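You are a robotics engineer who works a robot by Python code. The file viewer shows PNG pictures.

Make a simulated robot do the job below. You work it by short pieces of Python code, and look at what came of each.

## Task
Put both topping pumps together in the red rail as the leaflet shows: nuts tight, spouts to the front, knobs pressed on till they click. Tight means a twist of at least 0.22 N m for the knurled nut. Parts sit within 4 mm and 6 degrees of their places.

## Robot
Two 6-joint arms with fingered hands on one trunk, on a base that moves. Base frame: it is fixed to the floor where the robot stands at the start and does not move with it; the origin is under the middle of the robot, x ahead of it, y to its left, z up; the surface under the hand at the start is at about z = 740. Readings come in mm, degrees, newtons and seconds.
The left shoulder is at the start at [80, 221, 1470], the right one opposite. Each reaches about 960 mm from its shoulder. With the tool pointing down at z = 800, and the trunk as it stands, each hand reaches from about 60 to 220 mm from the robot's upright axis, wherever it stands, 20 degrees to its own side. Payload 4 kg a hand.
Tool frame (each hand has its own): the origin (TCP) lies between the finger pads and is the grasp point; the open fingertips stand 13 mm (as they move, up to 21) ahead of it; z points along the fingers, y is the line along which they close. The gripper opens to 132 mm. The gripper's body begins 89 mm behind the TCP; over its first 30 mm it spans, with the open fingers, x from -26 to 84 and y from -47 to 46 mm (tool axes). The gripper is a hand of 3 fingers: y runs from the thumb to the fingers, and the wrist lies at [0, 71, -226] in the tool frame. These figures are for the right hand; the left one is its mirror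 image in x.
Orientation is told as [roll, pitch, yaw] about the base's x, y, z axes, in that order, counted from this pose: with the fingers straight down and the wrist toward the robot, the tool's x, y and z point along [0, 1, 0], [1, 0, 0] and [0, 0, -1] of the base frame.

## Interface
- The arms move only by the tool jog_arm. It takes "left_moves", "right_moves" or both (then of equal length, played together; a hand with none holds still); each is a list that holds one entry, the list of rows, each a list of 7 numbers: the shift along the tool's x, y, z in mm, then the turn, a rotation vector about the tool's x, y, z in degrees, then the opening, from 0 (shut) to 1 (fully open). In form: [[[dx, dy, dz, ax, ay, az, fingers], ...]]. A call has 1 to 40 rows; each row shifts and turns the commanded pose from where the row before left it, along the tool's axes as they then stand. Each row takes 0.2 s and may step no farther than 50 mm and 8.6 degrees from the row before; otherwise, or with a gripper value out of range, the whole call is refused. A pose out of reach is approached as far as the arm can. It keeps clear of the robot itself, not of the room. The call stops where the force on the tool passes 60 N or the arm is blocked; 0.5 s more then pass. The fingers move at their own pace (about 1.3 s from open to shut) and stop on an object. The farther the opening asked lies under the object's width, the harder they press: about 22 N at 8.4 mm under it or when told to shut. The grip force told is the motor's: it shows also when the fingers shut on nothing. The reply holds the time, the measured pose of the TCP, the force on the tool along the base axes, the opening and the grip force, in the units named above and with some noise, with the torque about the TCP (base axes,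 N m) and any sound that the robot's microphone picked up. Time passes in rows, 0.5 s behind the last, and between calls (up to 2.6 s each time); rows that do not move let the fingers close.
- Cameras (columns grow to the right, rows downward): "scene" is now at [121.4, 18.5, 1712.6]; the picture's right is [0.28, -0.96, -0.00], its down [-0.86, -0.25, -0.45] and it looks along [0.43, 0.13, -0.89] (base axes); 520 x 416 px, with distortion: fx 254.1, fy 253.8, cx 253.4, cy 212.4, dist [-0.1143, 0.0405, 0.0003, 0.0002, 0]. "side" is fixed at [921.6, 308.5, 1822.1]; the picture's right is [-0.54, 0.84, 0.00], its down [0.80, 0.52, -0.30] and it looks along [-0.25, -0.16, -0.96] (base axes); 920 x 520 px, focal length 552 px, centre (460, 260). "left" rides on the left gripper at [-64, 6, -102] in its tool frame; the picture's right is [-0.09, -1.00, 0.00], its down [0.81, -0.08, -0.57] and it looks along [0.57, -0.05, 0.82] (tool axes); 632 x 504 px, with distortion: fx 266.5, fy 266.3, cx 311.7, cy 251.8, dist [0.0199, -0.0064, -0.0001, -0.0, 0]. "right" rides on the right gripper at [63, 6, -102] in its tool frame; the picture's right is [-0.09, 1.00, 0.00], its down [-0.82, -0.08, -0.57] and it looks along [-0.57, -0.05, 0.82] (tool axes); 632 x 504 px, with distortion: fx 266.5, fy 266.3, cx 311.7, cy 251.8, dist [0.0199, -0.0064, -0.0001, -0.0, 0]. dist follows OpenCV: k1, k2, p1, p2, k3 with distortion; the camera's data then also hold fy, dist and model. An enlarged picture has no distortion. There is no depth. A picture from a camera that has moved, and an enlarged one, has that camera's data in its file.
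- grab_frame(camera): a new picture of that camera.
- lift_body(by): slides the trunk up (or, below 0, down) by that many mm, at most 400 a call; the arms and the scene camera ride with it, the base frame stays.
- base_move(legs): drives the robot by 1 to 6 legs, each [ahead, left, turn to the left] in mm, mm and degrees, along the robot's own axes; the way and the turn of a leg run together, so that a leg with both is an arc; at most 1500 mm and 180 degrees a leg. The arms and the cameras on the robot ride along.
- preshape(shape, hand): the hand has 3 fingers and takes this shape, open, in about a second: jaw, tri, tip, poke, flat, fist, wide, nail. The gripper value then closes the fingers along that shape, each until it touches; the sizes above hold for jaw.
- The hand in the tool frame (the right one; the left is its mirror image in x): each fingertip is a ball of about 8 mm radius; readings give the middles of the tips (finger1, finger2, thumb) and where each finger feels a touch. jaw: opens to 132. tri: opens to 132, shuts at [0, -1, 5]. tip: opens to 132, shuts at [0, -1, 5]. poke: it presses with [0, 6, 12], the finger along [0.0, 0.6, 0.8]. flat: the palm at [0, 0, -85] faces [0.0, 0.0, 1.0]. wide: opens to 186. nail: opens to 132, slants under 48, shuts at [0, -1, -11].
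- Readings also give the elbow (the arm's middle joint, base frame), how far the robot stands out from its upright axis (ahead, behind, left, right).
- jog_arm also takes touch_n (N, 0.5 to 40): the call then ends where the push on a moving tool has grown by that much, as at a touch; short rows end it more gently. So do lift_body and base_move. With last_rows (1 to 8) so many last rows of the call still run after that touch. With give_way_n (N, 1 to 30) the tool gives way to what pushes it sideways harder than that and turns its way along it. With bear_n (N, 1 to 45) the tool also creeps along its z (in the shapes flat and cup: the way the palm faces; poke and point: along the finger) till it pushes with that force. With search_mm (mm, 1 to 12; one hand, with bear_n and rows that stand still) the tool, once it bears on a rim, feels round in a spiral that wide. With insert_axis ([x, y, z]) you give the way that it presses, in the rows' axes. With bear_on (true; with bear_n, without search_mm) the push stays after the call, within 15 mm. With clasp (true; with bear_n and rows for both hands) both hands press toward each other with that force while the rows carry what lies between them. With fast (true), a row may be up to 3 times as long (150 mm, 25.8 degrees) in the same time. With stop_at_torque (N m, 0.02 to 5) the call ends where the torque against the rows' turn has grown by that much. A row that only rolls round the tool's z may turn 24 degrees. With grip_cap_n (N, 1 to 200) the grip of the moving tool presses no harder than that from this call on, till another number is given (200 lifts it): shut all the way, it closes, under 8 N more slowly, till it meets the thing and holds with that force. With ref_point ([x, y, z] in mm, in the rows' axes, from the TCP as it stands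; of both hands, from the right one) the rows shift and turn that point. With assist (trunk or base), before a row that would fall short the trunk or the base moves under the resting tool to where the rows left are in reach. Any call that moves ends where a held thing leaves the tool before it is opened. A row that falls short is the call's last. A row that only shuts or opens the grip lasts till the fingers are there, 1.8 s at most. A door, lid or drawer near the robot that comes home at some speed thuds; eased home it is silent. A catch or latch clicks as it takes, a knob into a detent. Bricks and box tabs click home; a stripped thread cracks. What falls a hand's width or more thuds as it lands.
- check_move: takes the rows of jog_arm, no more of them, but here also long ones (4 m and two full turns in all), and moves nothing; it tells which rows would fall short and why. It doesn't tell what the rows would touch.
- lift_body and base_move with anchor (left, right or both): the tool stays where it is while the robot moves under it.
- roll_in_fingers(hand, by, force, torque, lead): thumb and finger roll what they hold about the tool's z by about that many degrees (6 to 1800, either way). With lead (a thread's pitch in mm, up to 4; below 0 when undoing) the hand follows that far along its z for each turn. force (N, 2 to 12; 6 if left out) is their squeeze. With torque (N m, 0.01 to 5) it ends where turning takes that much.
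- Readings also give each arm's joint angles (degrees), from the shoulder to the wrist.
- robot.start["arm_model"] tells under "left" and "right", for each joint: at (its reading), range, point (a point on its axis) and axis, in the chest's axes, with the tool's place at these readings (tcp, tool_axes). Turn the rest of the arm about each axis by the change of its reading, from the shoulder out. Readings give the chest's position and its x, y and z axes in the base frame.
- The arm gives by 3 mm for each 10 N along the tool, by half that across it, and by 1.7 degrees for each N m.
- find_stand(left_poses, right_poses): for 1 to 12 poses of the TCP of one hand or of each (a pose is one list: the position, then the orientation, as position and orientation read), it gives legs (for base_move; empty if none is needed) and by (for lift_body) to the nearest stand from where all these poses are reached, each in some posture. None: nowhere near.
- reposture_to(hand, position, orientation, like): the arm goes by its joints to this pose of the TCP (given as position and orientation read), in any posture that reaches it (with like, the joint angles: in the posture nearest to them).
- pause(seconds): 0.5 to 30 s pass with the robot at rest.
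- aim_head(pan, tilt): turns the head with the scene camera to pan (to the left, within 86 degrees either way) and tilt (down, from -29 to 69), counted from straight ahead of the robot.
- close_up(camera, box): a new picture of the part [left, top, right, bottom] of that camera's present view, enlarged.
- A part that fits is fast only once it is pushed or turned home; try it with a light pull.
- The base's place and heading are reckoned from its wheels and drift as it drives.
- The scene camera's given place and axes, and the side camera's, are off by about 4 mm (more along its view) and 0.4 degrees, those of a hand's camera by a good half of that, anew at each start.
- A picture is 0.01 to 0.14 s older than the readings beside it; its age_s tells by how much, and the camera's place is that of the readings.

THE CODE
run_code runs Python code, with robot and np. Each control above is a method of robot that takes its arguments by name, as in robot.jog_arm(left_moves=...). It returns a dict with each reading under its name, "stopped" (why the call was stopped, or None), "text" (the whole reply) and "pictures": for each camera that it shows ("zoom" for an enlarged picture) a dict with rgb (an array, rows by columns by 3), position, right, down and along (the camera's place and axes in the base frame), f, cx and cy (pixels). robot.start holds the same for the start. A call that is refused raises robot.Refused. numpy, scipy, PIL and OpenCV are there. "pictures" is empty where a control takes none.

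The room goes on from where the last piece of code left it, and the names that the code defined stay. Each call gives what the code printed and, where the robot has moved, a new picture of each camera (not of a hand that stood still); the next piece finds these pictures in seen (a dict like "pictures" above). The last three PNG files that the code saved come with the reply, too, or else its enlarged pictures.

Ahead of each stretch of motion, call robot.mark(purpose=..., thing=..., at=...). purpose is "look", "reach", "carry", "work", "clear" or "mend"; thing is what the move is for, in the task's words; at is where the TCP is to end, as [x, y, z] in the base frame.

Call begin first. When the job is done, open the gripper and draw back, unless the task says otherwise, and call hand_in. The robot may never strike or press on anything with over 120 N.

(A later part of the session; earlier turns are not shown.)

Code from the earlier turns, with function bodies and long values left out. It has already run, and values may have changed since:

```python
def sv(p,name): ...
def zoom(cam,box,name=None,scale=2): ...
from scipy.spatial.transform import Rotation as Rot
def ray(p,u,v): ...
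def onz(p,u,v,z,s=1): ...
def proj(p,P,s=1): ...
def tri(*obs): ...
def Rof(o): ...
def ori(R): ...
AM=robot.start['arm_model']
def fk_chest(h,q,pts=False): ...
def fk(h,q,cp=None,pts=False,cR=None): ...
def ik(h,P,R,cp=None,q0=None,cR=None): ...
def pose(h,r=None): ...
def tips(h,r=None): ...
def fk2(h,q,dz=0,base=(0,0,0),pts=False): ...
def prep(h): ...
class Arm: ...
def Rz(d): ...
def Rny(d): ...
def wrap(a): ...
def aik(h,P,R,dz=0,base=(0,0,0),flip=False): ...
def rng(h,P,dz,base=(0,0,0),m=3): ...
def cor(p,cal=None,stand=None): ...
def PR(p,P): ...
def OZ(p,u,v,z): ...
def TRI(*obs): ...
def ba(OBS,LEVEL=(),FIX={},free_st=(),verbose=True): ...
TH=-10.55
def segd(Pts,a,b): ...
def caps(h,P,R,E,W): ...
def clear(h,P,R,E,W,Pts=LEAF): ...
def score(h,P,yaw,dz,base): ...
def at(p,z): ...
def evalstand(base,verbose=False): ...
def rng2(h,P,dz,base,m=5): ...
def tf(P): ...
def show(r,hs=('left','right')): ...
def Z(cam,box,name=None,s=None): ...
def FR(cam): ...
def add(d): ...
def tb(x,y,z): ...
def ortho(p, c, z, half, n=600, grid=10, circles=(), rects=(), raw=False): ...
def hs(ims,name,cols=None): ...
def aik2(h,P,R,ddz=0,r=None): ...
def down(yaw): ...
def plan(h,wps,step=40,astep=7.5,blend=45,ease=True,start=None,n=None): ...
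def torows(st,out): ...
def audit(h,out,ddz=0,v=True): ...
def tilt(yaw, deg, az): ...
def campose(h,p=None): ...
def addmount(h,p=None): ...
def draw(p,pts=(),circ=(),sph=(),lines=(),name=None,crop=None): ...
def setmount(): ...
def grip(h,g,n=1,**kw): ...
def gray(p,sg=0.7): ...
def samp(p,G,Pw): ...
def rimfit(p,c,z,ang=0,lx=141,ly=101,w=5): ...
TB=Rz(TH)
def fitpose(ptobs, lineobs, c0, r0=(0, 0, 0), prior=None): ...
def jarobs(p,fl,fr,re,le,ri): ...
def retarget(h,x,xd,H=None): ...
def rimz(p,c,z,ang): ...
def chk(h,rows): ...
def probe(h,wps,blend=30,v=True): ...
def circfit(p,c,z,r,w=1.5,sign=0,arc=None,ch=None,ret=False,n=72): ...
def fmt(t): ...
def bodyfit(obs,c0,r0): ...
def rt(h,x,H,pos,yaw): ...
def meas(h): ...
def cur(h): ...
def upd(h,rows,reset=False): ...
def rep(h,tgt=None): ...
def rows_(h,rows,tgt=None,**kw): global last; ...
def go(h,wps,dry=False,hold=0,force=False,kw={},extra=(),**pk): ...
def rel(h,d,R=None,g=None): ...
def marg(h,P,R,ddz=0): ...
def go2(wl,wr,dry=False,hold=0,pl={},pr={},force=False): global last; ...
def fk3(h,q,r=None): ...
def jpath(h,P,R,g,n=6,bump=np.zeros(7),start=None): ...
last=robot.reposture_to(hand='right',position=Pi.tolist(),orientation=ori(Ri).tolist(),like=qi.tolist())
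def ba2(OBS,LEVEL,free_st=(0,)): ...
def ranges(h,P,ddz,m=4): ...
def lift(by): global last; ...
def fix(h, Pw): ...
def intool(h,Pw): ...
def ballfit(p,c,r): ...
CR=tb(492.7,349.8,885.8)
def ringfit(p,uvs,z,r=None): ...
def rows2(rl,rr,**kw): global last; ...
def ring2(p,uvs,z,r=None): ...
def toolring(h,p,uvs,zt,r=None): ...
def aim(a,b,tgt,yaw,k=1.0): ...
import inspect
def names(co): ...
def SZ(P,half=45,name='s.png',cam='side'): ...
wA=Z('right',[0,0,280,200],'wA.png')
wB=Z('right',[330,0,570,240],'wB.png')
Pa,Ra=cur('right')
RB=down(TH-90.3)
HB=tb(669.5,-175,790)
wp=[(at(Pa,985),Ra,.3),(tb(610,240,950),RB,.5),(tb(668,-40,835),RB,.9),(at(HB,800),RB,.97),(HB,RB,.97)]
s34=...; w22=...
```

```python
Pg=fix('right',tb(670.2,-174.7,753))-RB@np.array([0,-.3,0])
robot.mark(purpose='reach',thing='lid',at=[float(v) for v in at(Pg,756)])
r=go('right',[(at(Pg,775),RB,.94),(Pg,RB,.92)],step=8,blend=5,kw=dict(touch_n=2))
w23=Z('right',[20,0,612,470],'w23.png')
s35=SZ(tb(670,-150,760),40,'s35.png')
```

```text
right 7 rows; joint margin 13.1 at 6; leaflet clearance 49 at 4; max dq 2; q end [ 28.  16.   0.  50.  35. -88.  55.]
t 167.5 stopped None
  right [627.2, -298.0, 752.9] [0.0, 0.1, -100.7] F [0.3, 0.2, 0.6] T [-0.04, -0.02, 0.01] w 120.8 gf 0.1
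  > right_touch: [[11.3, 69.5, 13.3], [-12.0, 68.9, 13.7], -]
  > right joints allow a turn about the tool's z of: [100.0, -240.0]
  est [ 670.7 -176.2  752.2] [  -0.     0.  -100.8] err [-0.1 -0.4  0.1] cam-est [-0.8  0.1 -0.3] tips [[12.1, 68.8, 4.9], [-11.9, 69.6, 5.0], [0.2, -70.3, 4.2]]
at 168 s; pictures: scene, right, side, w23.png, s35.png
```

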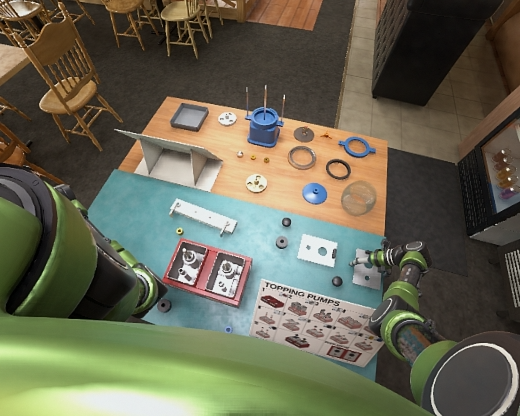

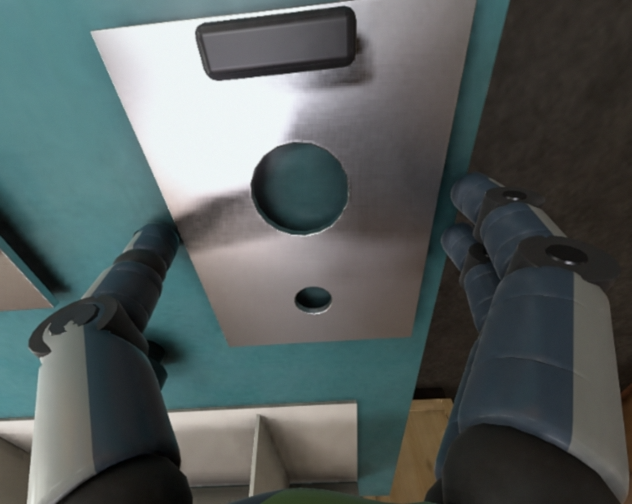

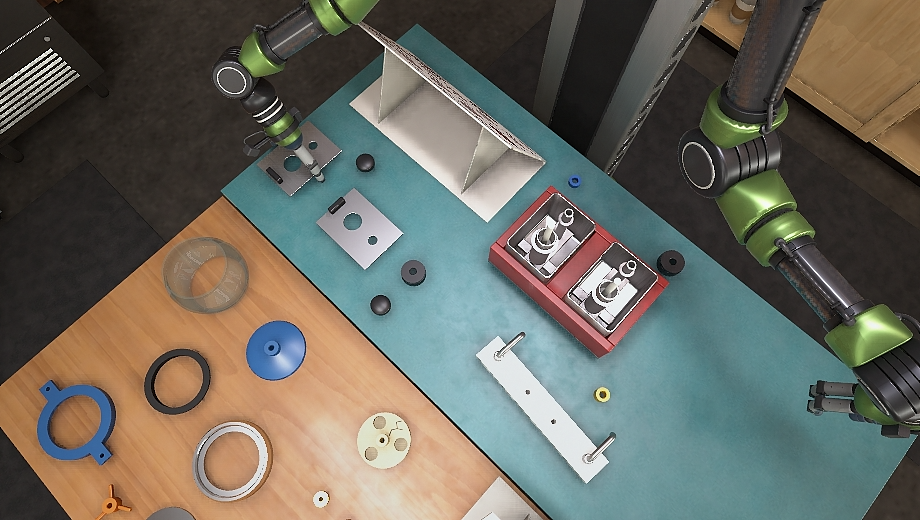

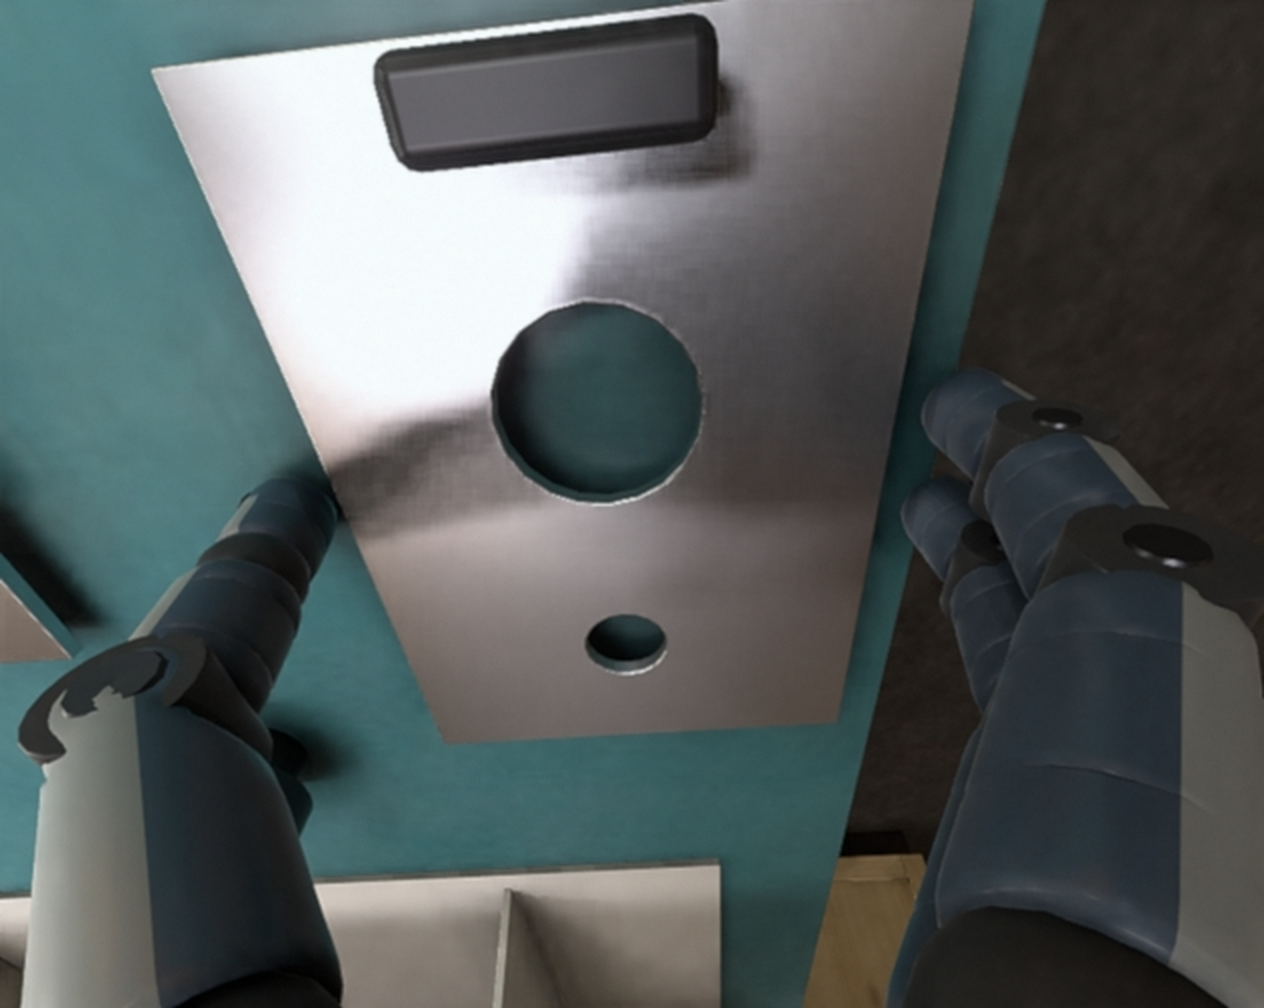

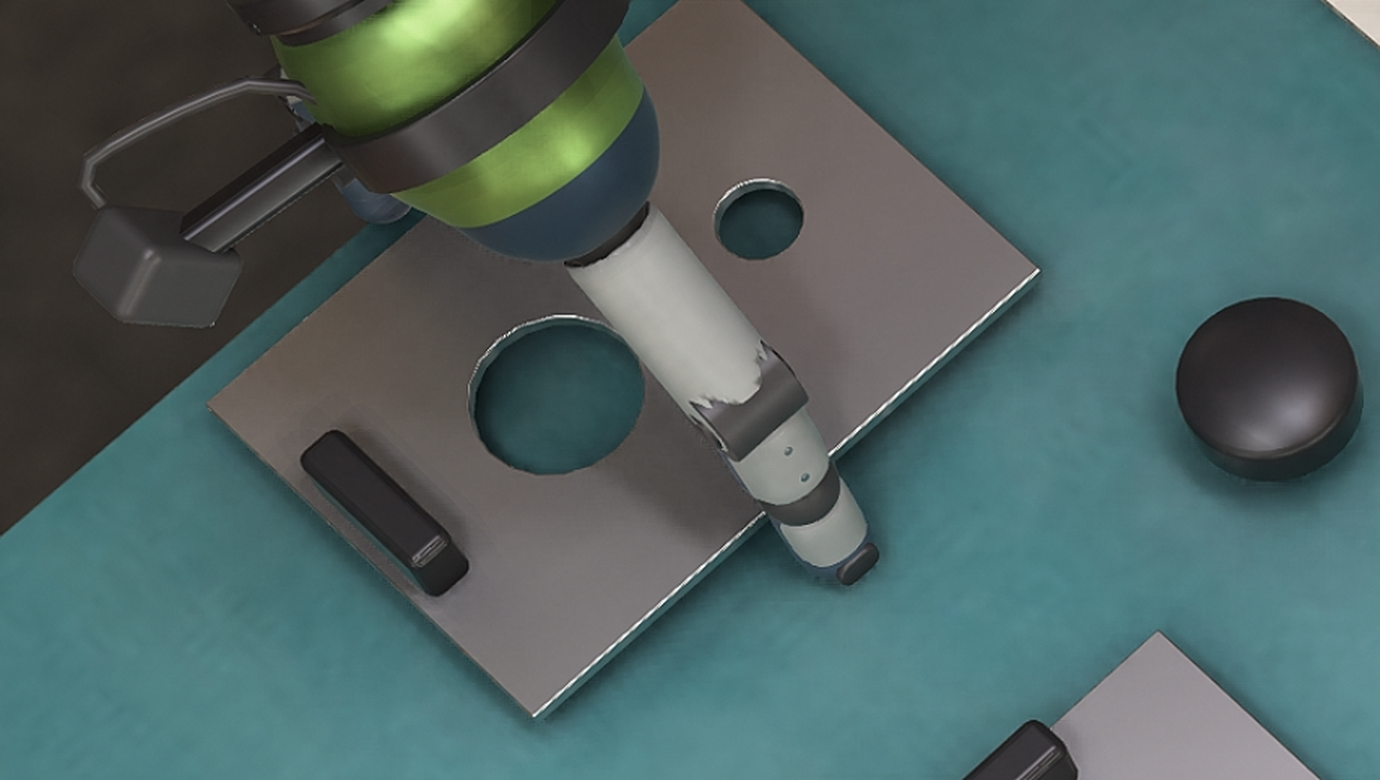

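```python
LX,LY=74.3,54.5
def lidfit(p,corn,big=(),small=(),c0=None,r0=(0,0,0),lines=(),prior=None):
    """corn: dict name->(u,v); model origin at plate middle top, +x rear"""
    M={'RL':(LX,LY,0),'RR':(LX,-LY,0),'FL':(-LX,LY,0),'FR':(-LX,-LY,0),'big':(19.7,0,0),'small':(-40.2,0,0)}
    po=[(p,np.array(M[k_],float),*uv) for k_,uv in corn.items()]
    lo=[(p,M[a1],M[a2],u,v) for a1,a2,u,v in lines]
    return fitpose(po,lo,c0,r0,prior)
x_,e_,Wf=lidfit(w23,{'RL':(152,69),'FL':(442,744),'FR':(837,721)},c0=(670,-175,752),lines=[('RR','FR',965,40),('RL','RR',700,3)])
print(x_,e_,intool('right',TB@x_[:3]))
for z_ in (750,752,754): print(z_,circfit(w23,(689.6,-175.5),z_,19.3,2.5),circfit(w23,(629.6,-175.2),z_,9.9,2.5))
print(tf(campose('right',w23)[0]))
```

```text
[ 669.4 -174.6  751.1    0.2    0.3   -0.3] 0.16375112277888876 [-0.5 -1.5  0.8]
750 (array([ 688.8, -174.5]), np.float64(19.517827071199847), 67) (array([ 628.3, -174.4]), np.float64(9.800508719373644), 60)
752 (array([ 689.6, -174.7]), np.float64(19.130276484049105), 68) (array([ 630.3, -174.6]), np.float64(9.60482937179364), 60)
754 (array([ 690.5, -174.9]), np.float64(18.749679210619405), 68) (array([ 632.3, -174.8]), np.float64(9.412296460650701), 60)
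[ 669.9 -176.1  751.9]
at 168 s; pictures: none, as the robot has not moved
```

```python
r=rows_('right',[[0,-.6,-.7,0,0,0,.89],[0,0,0,0,0,0,0]],grip_cap_n=12)
ok_=all(t is not None and len(t)==3 for t in (last.get('right_touch') or [None])) and last['right_grip_width']>100
print(ok_)
if ok_:
    Pa,Ra=cur('right')
    robot.mark(purpose='carry',thing='lid',at=[float(v) for v in tb(473,350,868)])
    r=go('right',[(Pa+[0,0,16],RB,0)],step=7,hold=2)
w24=Z('right',[20,0,612,470],'w24.png')
s36=SZ(tb(670,-150,770),40,'s36.png')
```

```text
t 168.8 stopped None
  right [627.1, -298.6, 753.8] [0.0, 0.3, -100.7] F [-0.7, -3.1, 2.2] T [0.01, 0.0, 0.0] w 111.1 gf 11.6
  > right_touch: [[10.6, 60.9, 9.6], [-12.4, 60.7, 9.3], [0.0, -56.2, 6.4]]
  > right joints allow a turn about the tool's z of: [100.0, -240.0]
  est [ 670.7 -176.5  753. ] [   0.     0.1 -100.8]  cam-est [-0.7 -1.6 -0.5] tips [[12.1, 63.5, 5.7], [-12.7, 62.9, 5.7], [0.3, -59.7, 4.6]]
True
right 4 rows; joint margin 14.3 at 0; leaflet clearance 49 at 1; max dq 2; q end [ 28.  14.   0.  56.  35. -91.  57.]
t 170.1 stopped None
  right [626.6, -296.4, 770.3] [0.1, -0.3, -100.8] F [0.1, -0.7, -2.5] T [0.02, 0.03, 0.04] w 109.7 gf 11.8
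  > right_touch: [[10.7, 56.2, 5.8], [-12.0, 55.4, 6.5], [0.1, -54.2, 3.2]]
  > right joints allow a turn about the tool's z of: [100.0, -240.0]
  est [ 670.6 -176.5  769.2] [   0.    -0.1 -100.8] err [-0.1  0.   0.2] cam-est [-0.1  0.3 -0.3] tips [[12.5, 61.0, 6.2], [-12.5, 62.0, 6.0], [0.3, -59.7, 4.6]]
at 170 s; pictures: scene, right, side, w24.png, s36.png
```

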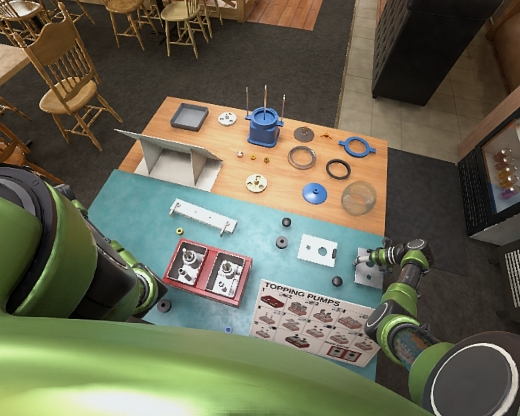

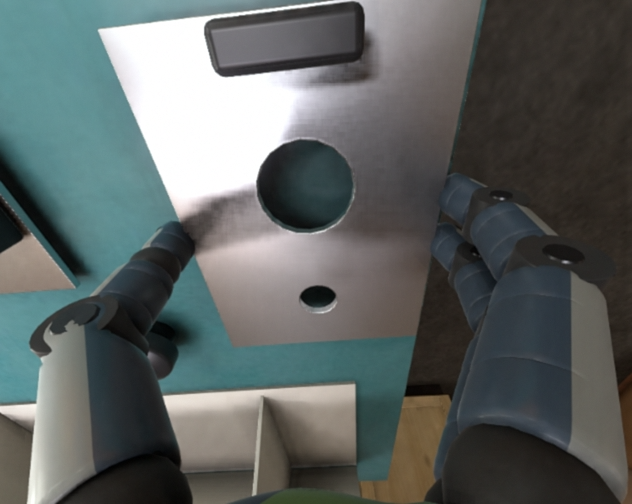

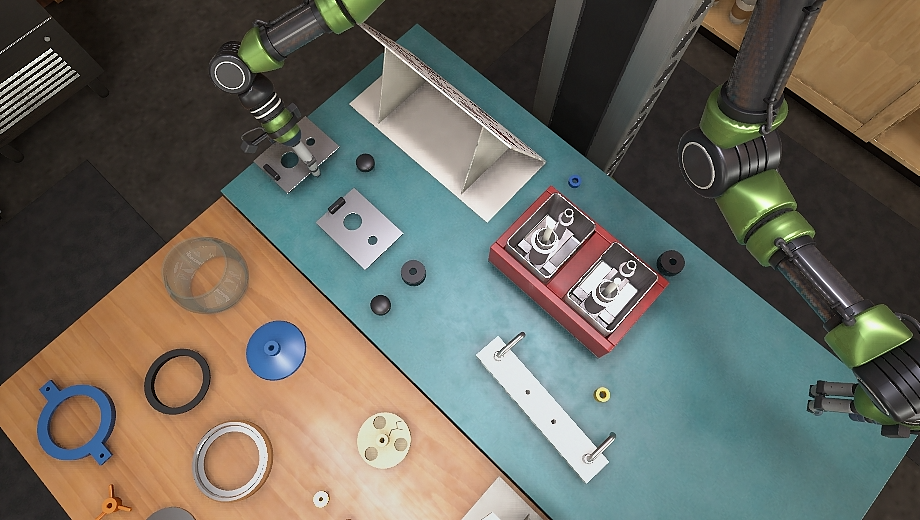

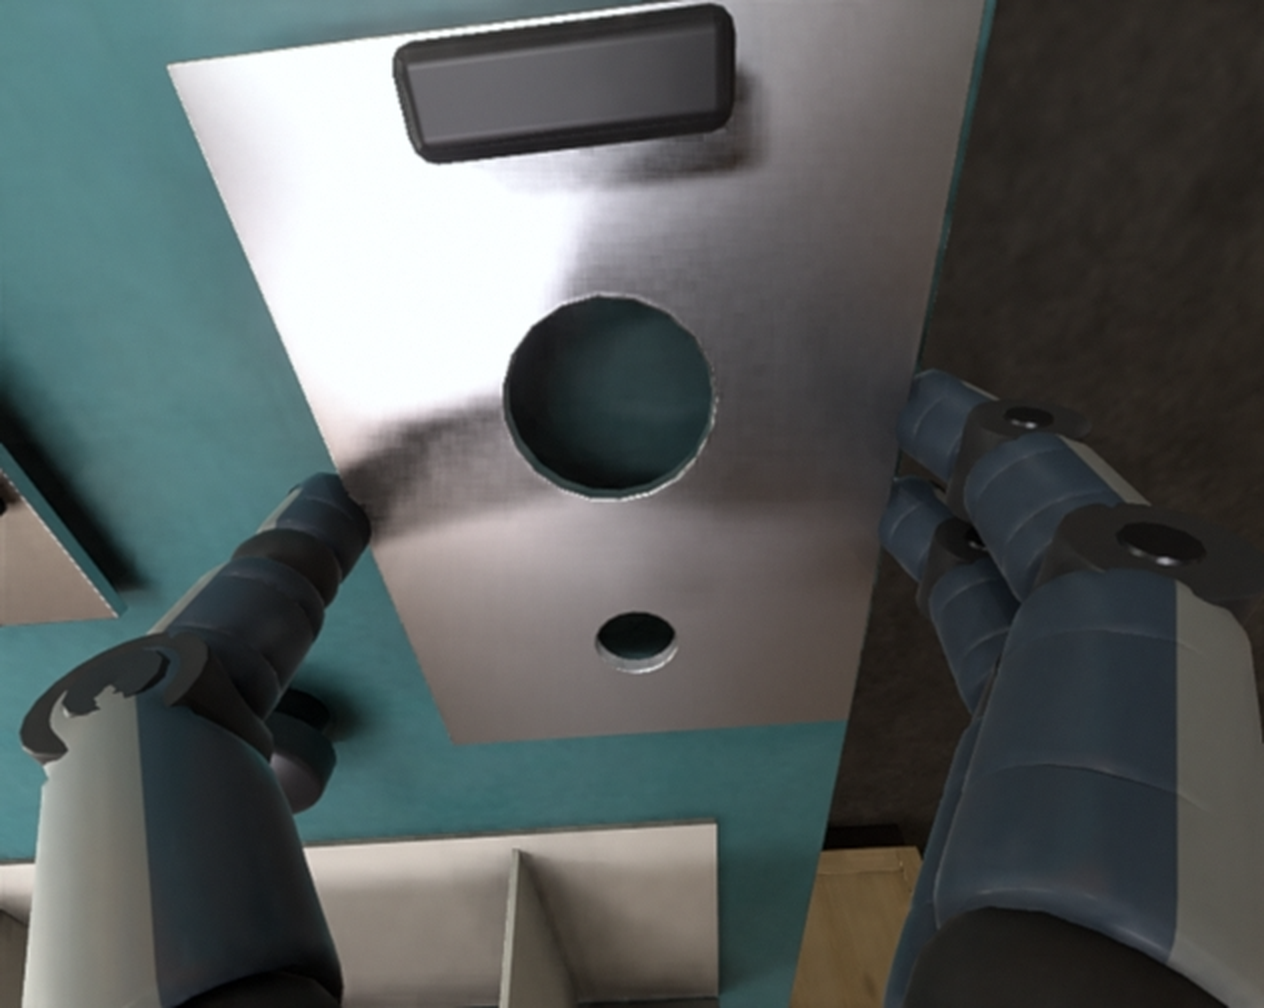

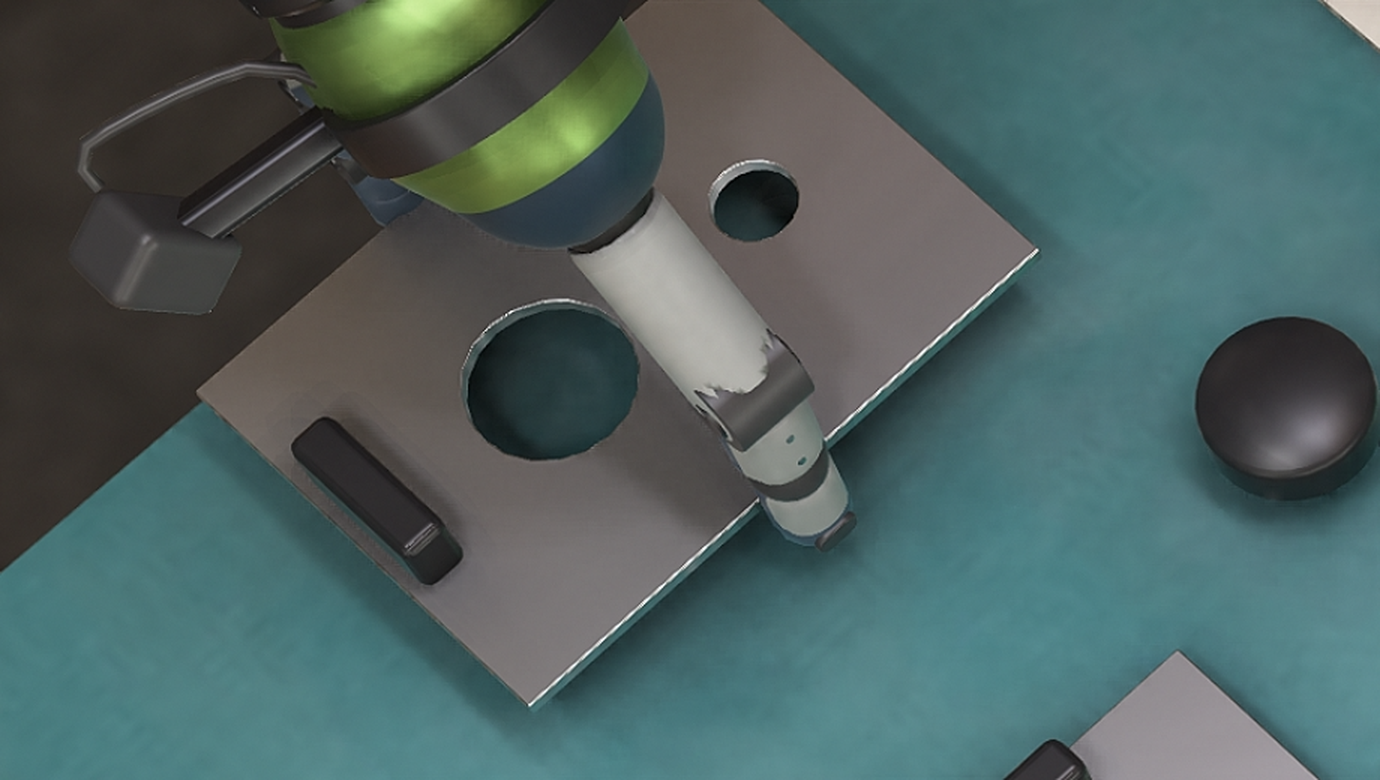

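```python
x_,e_,Wf=lidfit(w24,{'RL':(167,67),'FL':(453,744),'FR':(847,719)},c0=(670,-175,768),lines=[('RR','FR',977,40),('RL','RR',690,3)])
print(x_,e_,intool('right',TB@x_[:3]))
print(circfit(w24,Wf([19.7,0,0])[0],x_[2],19.3,2.5),circfit(w24,Wf([-40.2,0,0])[0],x_[2],9.9,2.5),Wf([[19.7,0,0],[-40.2,0,0]]))
# target: holes on neck and tube
nk=np.array([492.7,349.8]); tu=np.array([432.6,350.2]); ang=np.degrees(np.arctan2(*(nk-tu)[::-1])); cen=nk-19.7*(nk-tu)/np.linalg.norm(nk-tu); print(cen,ang)
T=retarget('right',x_,[*cen,904,0,0,ang]); print(tf(T[0]),ori(T[1]))
wr=[(tb(672,-150,800),RB,0),(tb(665,20,870),down(TH-93),0),(tb(590,210,985),T[1],0),(at(T[0],975),T[1],0),(T[0],T[1],0)]
st,out=plan('right',wr,start=cur('right'),step=36,blend=22)
for P_,R_,g_ in out: print(tf(P_))
print(go('right',wr,dry=True,step=36,blend=22))
```

```text
[ 670.1 -177.1  767.8   -0.     0.4    0.1] 0.08812875460148885 [-0.4  0.9  1.1]
(array([ 690.4, -176.8]), np.float64(19.257869819950447), 64) (array([ 629.4, -177.3]), np.float64(10.282239575399023), 44) [[ 689.8 -177.1  767.6]
 [ 629.9 -177.1  768. ]]
[473.  349.9] -0.3813306724230527
[473.4 350.8 905.1] [   0.4   -0.2 -101.1]
[ 671.2 -164.3  783.3]
[ 671.5 -138.   804.5]
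[ 670.2 -106.8  817.8]
[668.9 -75.4 830.7]
[667.6 -44.  843.6]
[666.3 -12.6 856.6]
[663.6  18.4 870.1]
[654.4  46.8 886.2]
[643.6  74.3 902.9]
[632.7 101.9 919.5]
[621.8 129.4 936.2]
[610.9 156.9 952.9]
[600.1 184.5 969.6]
[586.6 212.5 982.7]
[565.8 239.2 982.9]
[544.2 265.3 981.1]
[522.6 291.4 979.2]
[500.9 317.6 977.4]
[479.6 343.3 973.1]
[473.4 350.8 942.5]
[473.4 350.8 917. ]
[473.4 350.8 905.1]
right 22 rows; joint margin 19.7 at 1; leaflet clearance 49 at 0; max dq 8; q end [-60.  -1.   0.  99.  20. -63. 147.]
True
at 170 s; pictures: scene, side
```

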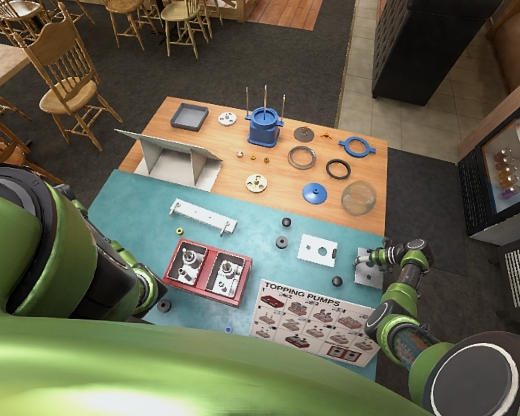

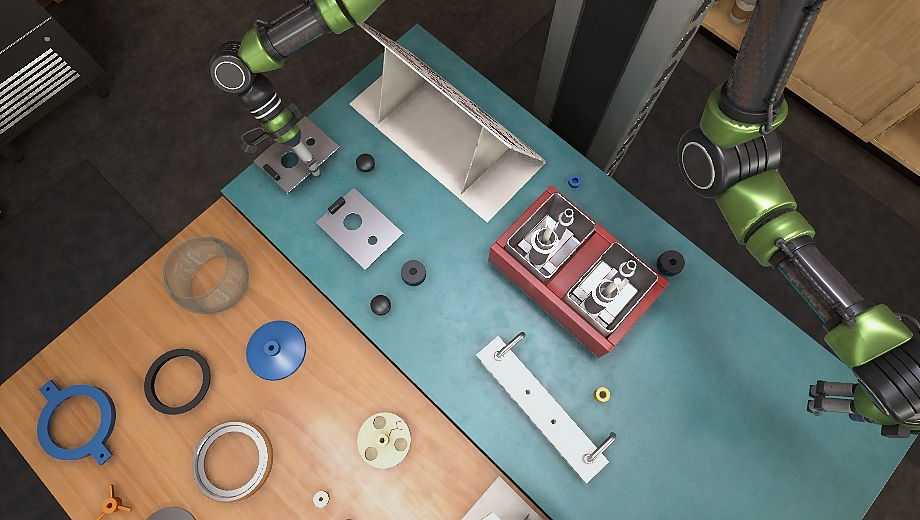

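```python
wr=[(tb(672,-150,800),RB,0),(tb(665,40,865),down(TH-93),0),(tb(600,285,980),T[1],0),(at(T[0],975),T[1],0),(T[0],T[1],0)]
st,out=plan('right',wr,start=cur('right'),step=36,blend=22)
print([tuple(tf(P_).round()) for P_,R_,g_ in out[-12:]])
if go('right',wr,dry=True,step=36,blend=22):
    robot.mark(purpose='carry',thing='lid',at=[float(v) for v in T[0]])
    r=go('right',wr,step=36,blend=22)
    w25=Z('right',[20,0,612,470],'w25.png')
    w26=Z('right',[210,120,410,340],'w26.png')
    s37=SZ(tb(473,350,900),45,'s37.png')
```

```text
[(np.float64(635.0), np.float64(152.0), np.float64(918.0)), (np.float64(627.0), np.float64(183.0), np.float64(932.0)), (np.float64(619.0), np.float64(214.0), np.float64(947.0)), (np.float64(611.0), np.float64(244.0), np.float64(961.0)), (np.float64(602.0), np.float64(275.0), np.float64(975.0)), (np.float64(576.0), np.float64(297.0), np.float64(979.0)), (np.float64(545.0), np.float64(313.0), np.float64(978.0)), (np.float64(514.0), np.float64(330.0), np.float64(977.0)), (np.float64(484.0), np.float64(345.0), np.float64(974.0)), (np.float64(473.0), np.float64(351.0), np.float64(944.0)), (np.float64(473.0), np.float64(351.0), np.float64(917.0)), (np.float64(473.0), np.float64(351.0), np.float64(905.0))]
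right 22 rows; joint margin 19.8 at 1; leaflet clearance 49 at 2; max dq 8; q end [-60.  -1.   0.  99.  20. -63. 147.]
right 22 rows; joint margin 19.8 at 1; leaflet clearance 49 at 2; max dq 8; q end [-60.  -1.   0.  99.  20. -63. 147.]
t 175.1 stopped None
  right [531.4, 259.8, 901.2] [0.5, -0.7, -101.5] F [0.0, -0.8, -1.4] T [-0.04, 0.02, -0.02] w 109.2 gf 12.0
  > right_touch: [[11.0, 56.4, 5.8], [-12.3, 55.8, 6.5], [-0.1, -53.6, 3.5]]
  > right joints allow a turn about the tool's z of: [20.0, -90.0]
  est [474.  351.7 902.3] [   0.5   -0.5 -101.4] err [ 0.6  0.9 -2.9] cam-est [-0.3 -0.2 -1.4] tips [[12.5, 61.0, 6.2], [-12.5, 62.0, 6.0], [0.3, -59.7, 4.6]]
at 175 s; pictures: scene, right, side, w25.png, w26.png, s37.png
```

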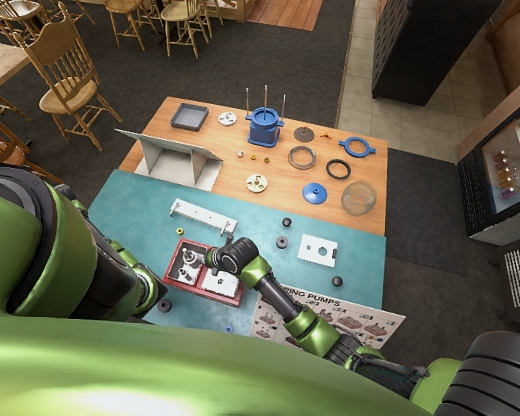

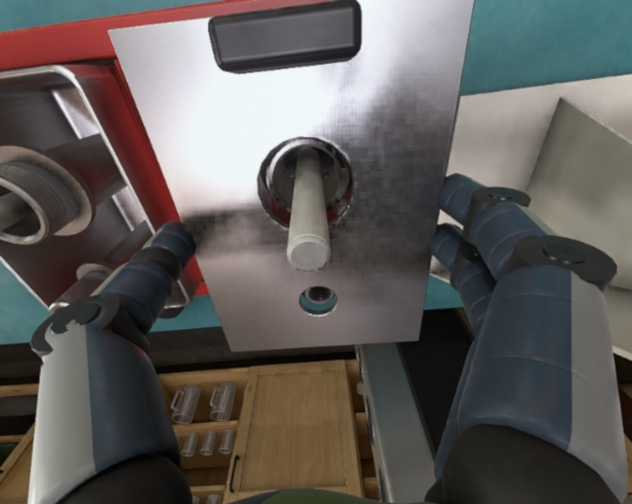

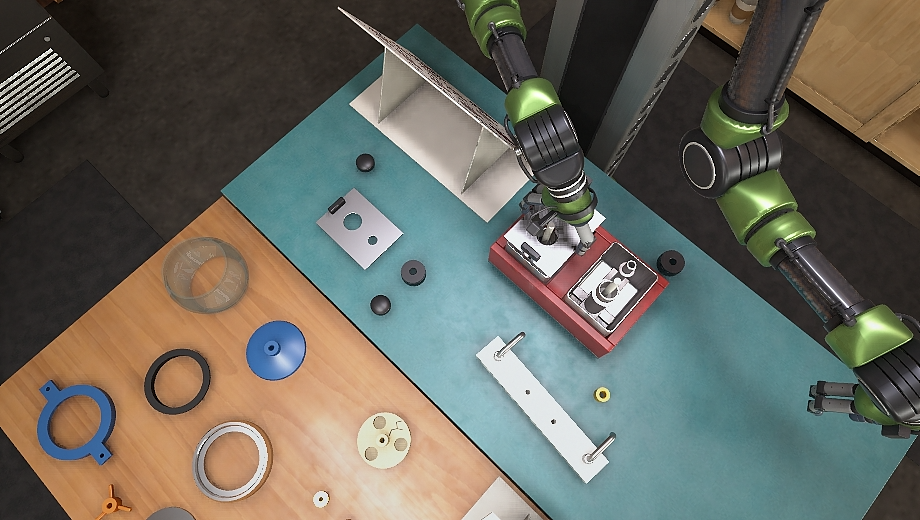

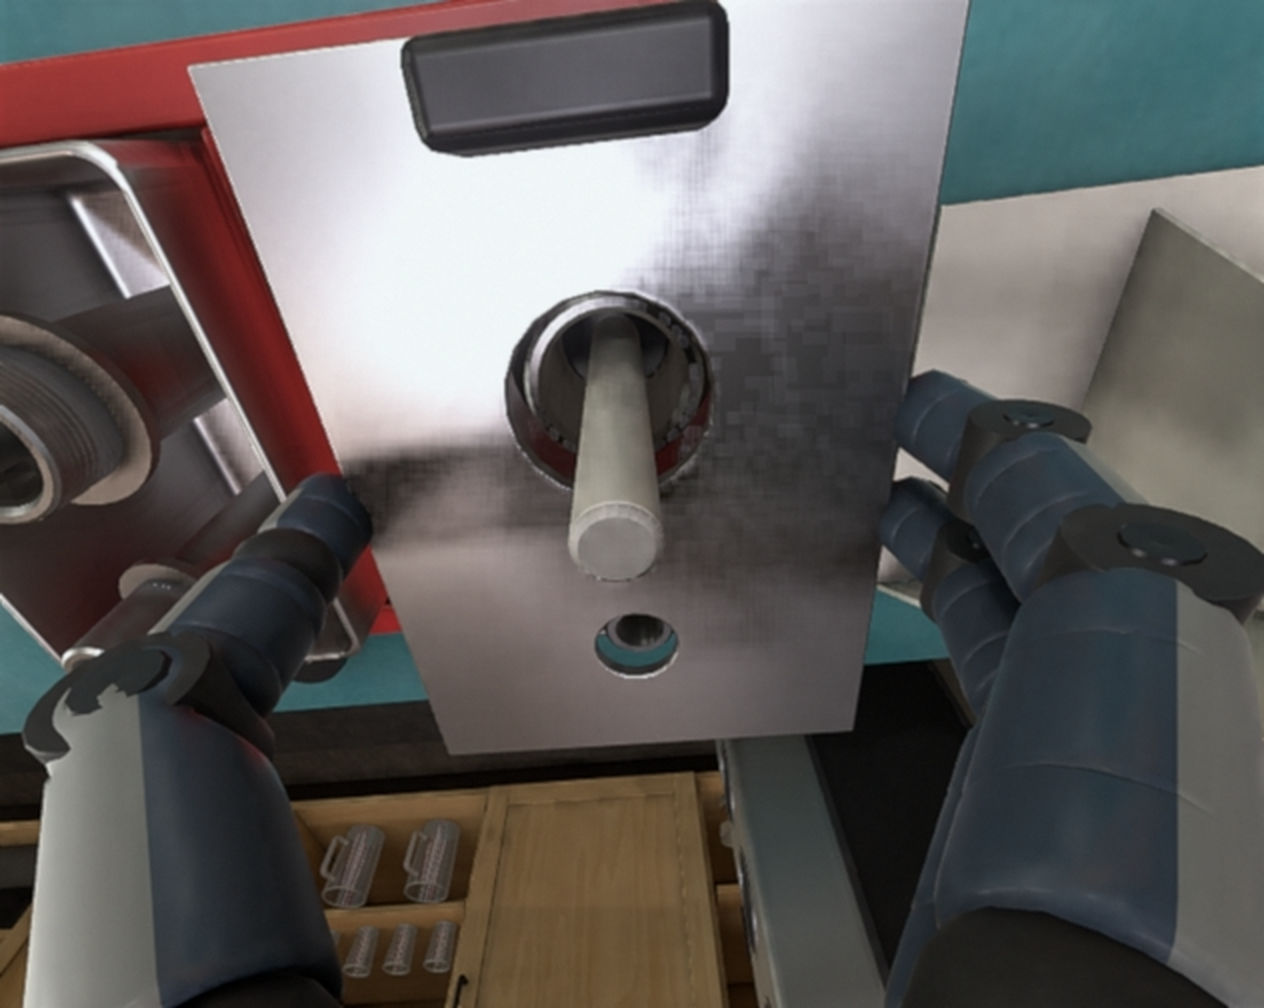

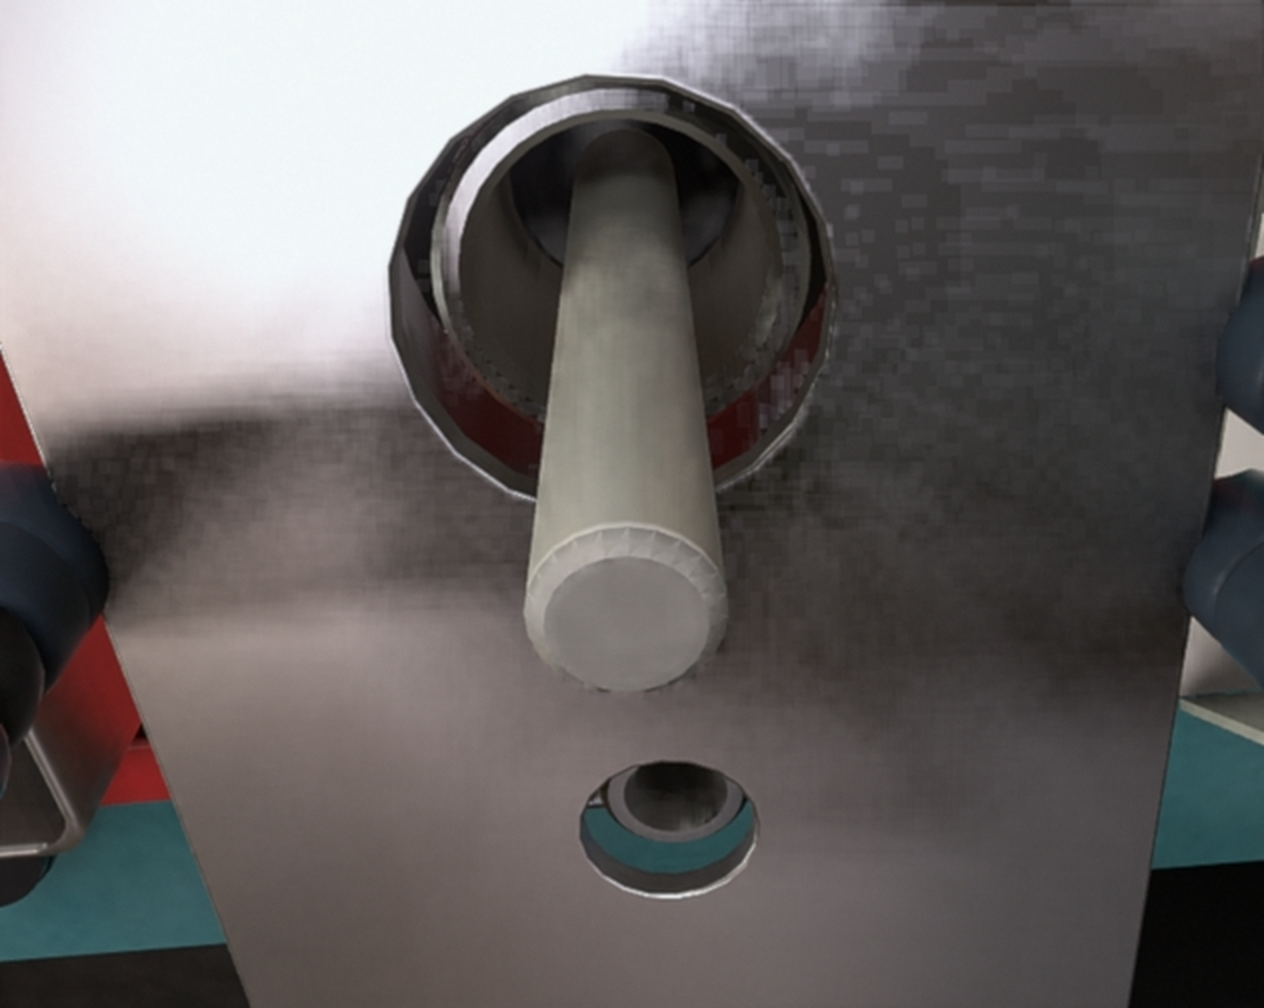

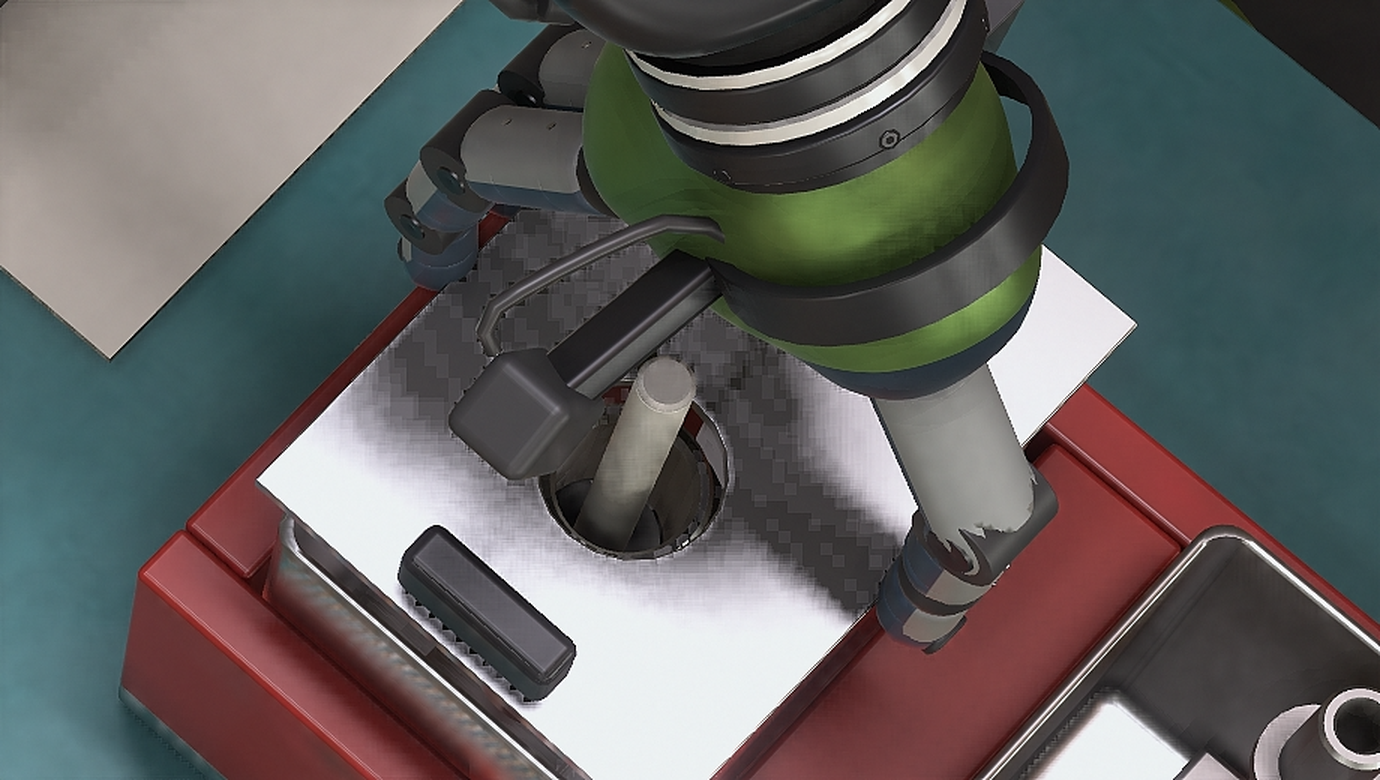

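```python
x_,e_,Wf=lidfit(w25,{'RL':(189,68),'FL':(451,754),'FR':(853,730)},c0=(473,350,901),lines=[('RR','FR',963,40),('RL','RR',560,17)])
print(x_,e_,intool('right',TB@x_[:3]))
M_={'RL':(LX,LY,0),'RR':(LX,-LY,0),'FL':(-LX,LY,0),'FR':(-LX,-LY,0)}
po=[(w25,np.array(M_[k_],float),*uv) for k_,uv in {'RL':(189,68),'FL':(451,754),'FR':(853,730)}.items()]+[(s37,np.array(M_['RR'],float),257,483),(s37,np.array(M_['FL'],float),1136,324)]
x2,e2,W2=fitpose(po,[(w25,M_['RR'],M_['FR'],963,40)],(473,350,901)); print(x2,e2)
print('holes',Wf([[19.7,0,0],[-40.2,0,0],[-40.2,0,-4],[-50,0,-4]]))
Rl=TB@Rot.from_rotvec(np.radians(x_[3:])).as_matrix()
neck=[(461,270),(778,262),(620,110),(505,162),(735,157),(495,365),(745,360)]
print('neck in',ringfit(w26,neck,884.5),'rod',ringfit(w26,[(524,608),(727,606),(625,523),(627,692)],942))
tube=[(624,795),(728,795),(676,831),(640,820),(712,820)]
print('tube in',ringfit(w26,tube,894.5), ringfit(w26,[(606,797),(744,797),(676,842),(630,830),(722,830)],894.5))
draw(w26,circ=[(TB@Wf([19.7,0,0])[0],19.3,Rl),(TB@Wf([-40.2,0,0])[0],9.9,Rl),(TB@Wf([-40.2,0,-4])[0],9.9,Rl),(at(CR,885.8),15.6),(at(CR,885.8),18),(tb(432.6,350.2,894.5),6),(tb(432.6,350.2,894.5),8)],name='d1.png')
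```

```text
[474.1 350.5 899.4  -0.7   3.3  -0.5] 0.05513535131933373 [0.4 1.  1.5]
[474.2 350.6 899.3  -0.8   3.5  -0.5] 0.13306833509252125
holes [[493.8 350.3 898.2]
 [434.  350.9 901.7]
 [433.7 350.8 897.7]
 [423.9 350.9 898.3]]
neck in [492.2 349.9  15.5] rod [492.5 349.3   6. ]
tube in [433.  350.1   6.2] [433.1 350.1   8.2]
at 175 s; pictures: d1.png
```

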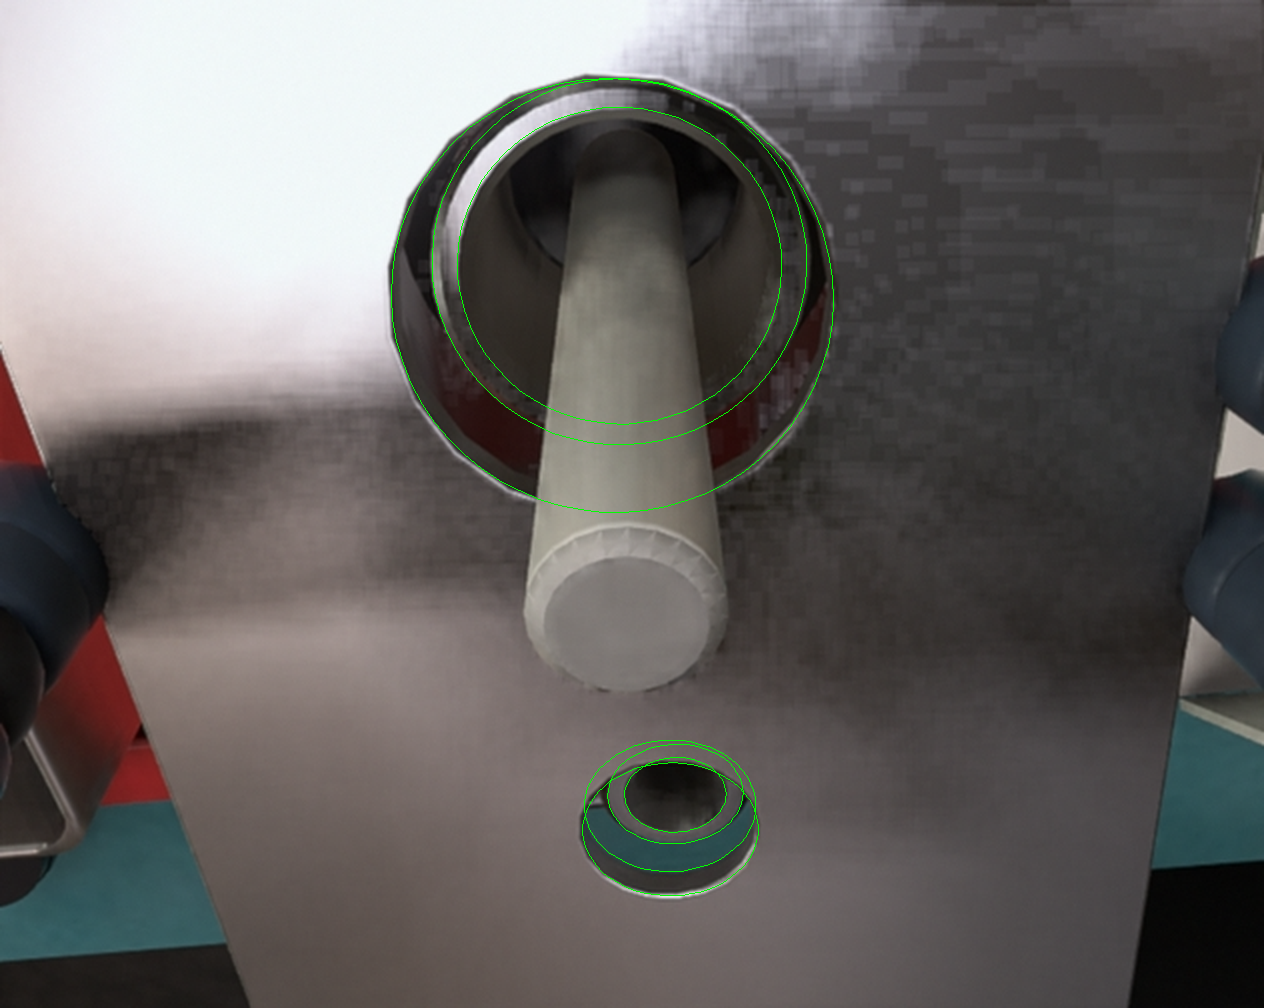

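```python
Hc=campose('right',w25); Pe,Re=cur('right')
T=retarget('right',x_,[472.9,349.95,901,0,0,-.3],Hc); T=(T[0]-(Hc[0]-Pe),T[1]); print(tf(T[0]),ori(T[1]))
robot.mark(purpose='carry',thing='lid',at=[float(v) for v in T[0]-[0,0,34]])
r=go('right',[(T[0],T[1],0),(T[0]-[0,0,37],T[1],0)],step=6,astep=3,blend=.5,kw=dict(touch_n=3))
w27=Z('right',[20,0,612,470],'w27.png')
s38=SZ(tb(473,350,870),45,'s38.png')
```

```text
[472.7 351.2 903.9] [   3.8    0.2 -101.2]
right 9 rows; joint margin 25.1 at 1; leaflet clearance 45 at 8; max dq 2; q end [-61.  -2.   0.  93.  18. -55. 145.]
t 177.8 stopped stopped in row 9 (right hand): the force on the tool changed by as much as was asked; the commanded pose now lies on the row's line, as far along as the tool got
  right [528.5, 258.6, 871.1] [3.8, 0.4, -101.1] F [0.1, 0.7, -0.6] T [-0.06, 0.02, 0.01] w 109.3 gf 12.3
  > right_touch: [[11.4, 55.5, 5.7], [-11.0, 56.6, 5.6], [0.0, -54.9, 3.6]]
  > right joints allow a turn about the tool's z of: [10.0, -100.0]
  > stopped in row 9 (right hand): the force on the tool changed by as much as was asked; the commanded pose now lies on the row's line, as far along as the tool got
  est [472.  351.8 870.1] [   3.8    0.3 -101.1] err [-0.8  0.6  3.2] cam-est [-0.2  0.8 -1. ] tips [[12.5, 61.0, 6.2], [-12.5, 62.0, 6.0], [0.3, -59.7, 4.6]]
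at 178 s; pictures: scene, right, side, w27.png, s38.png
```

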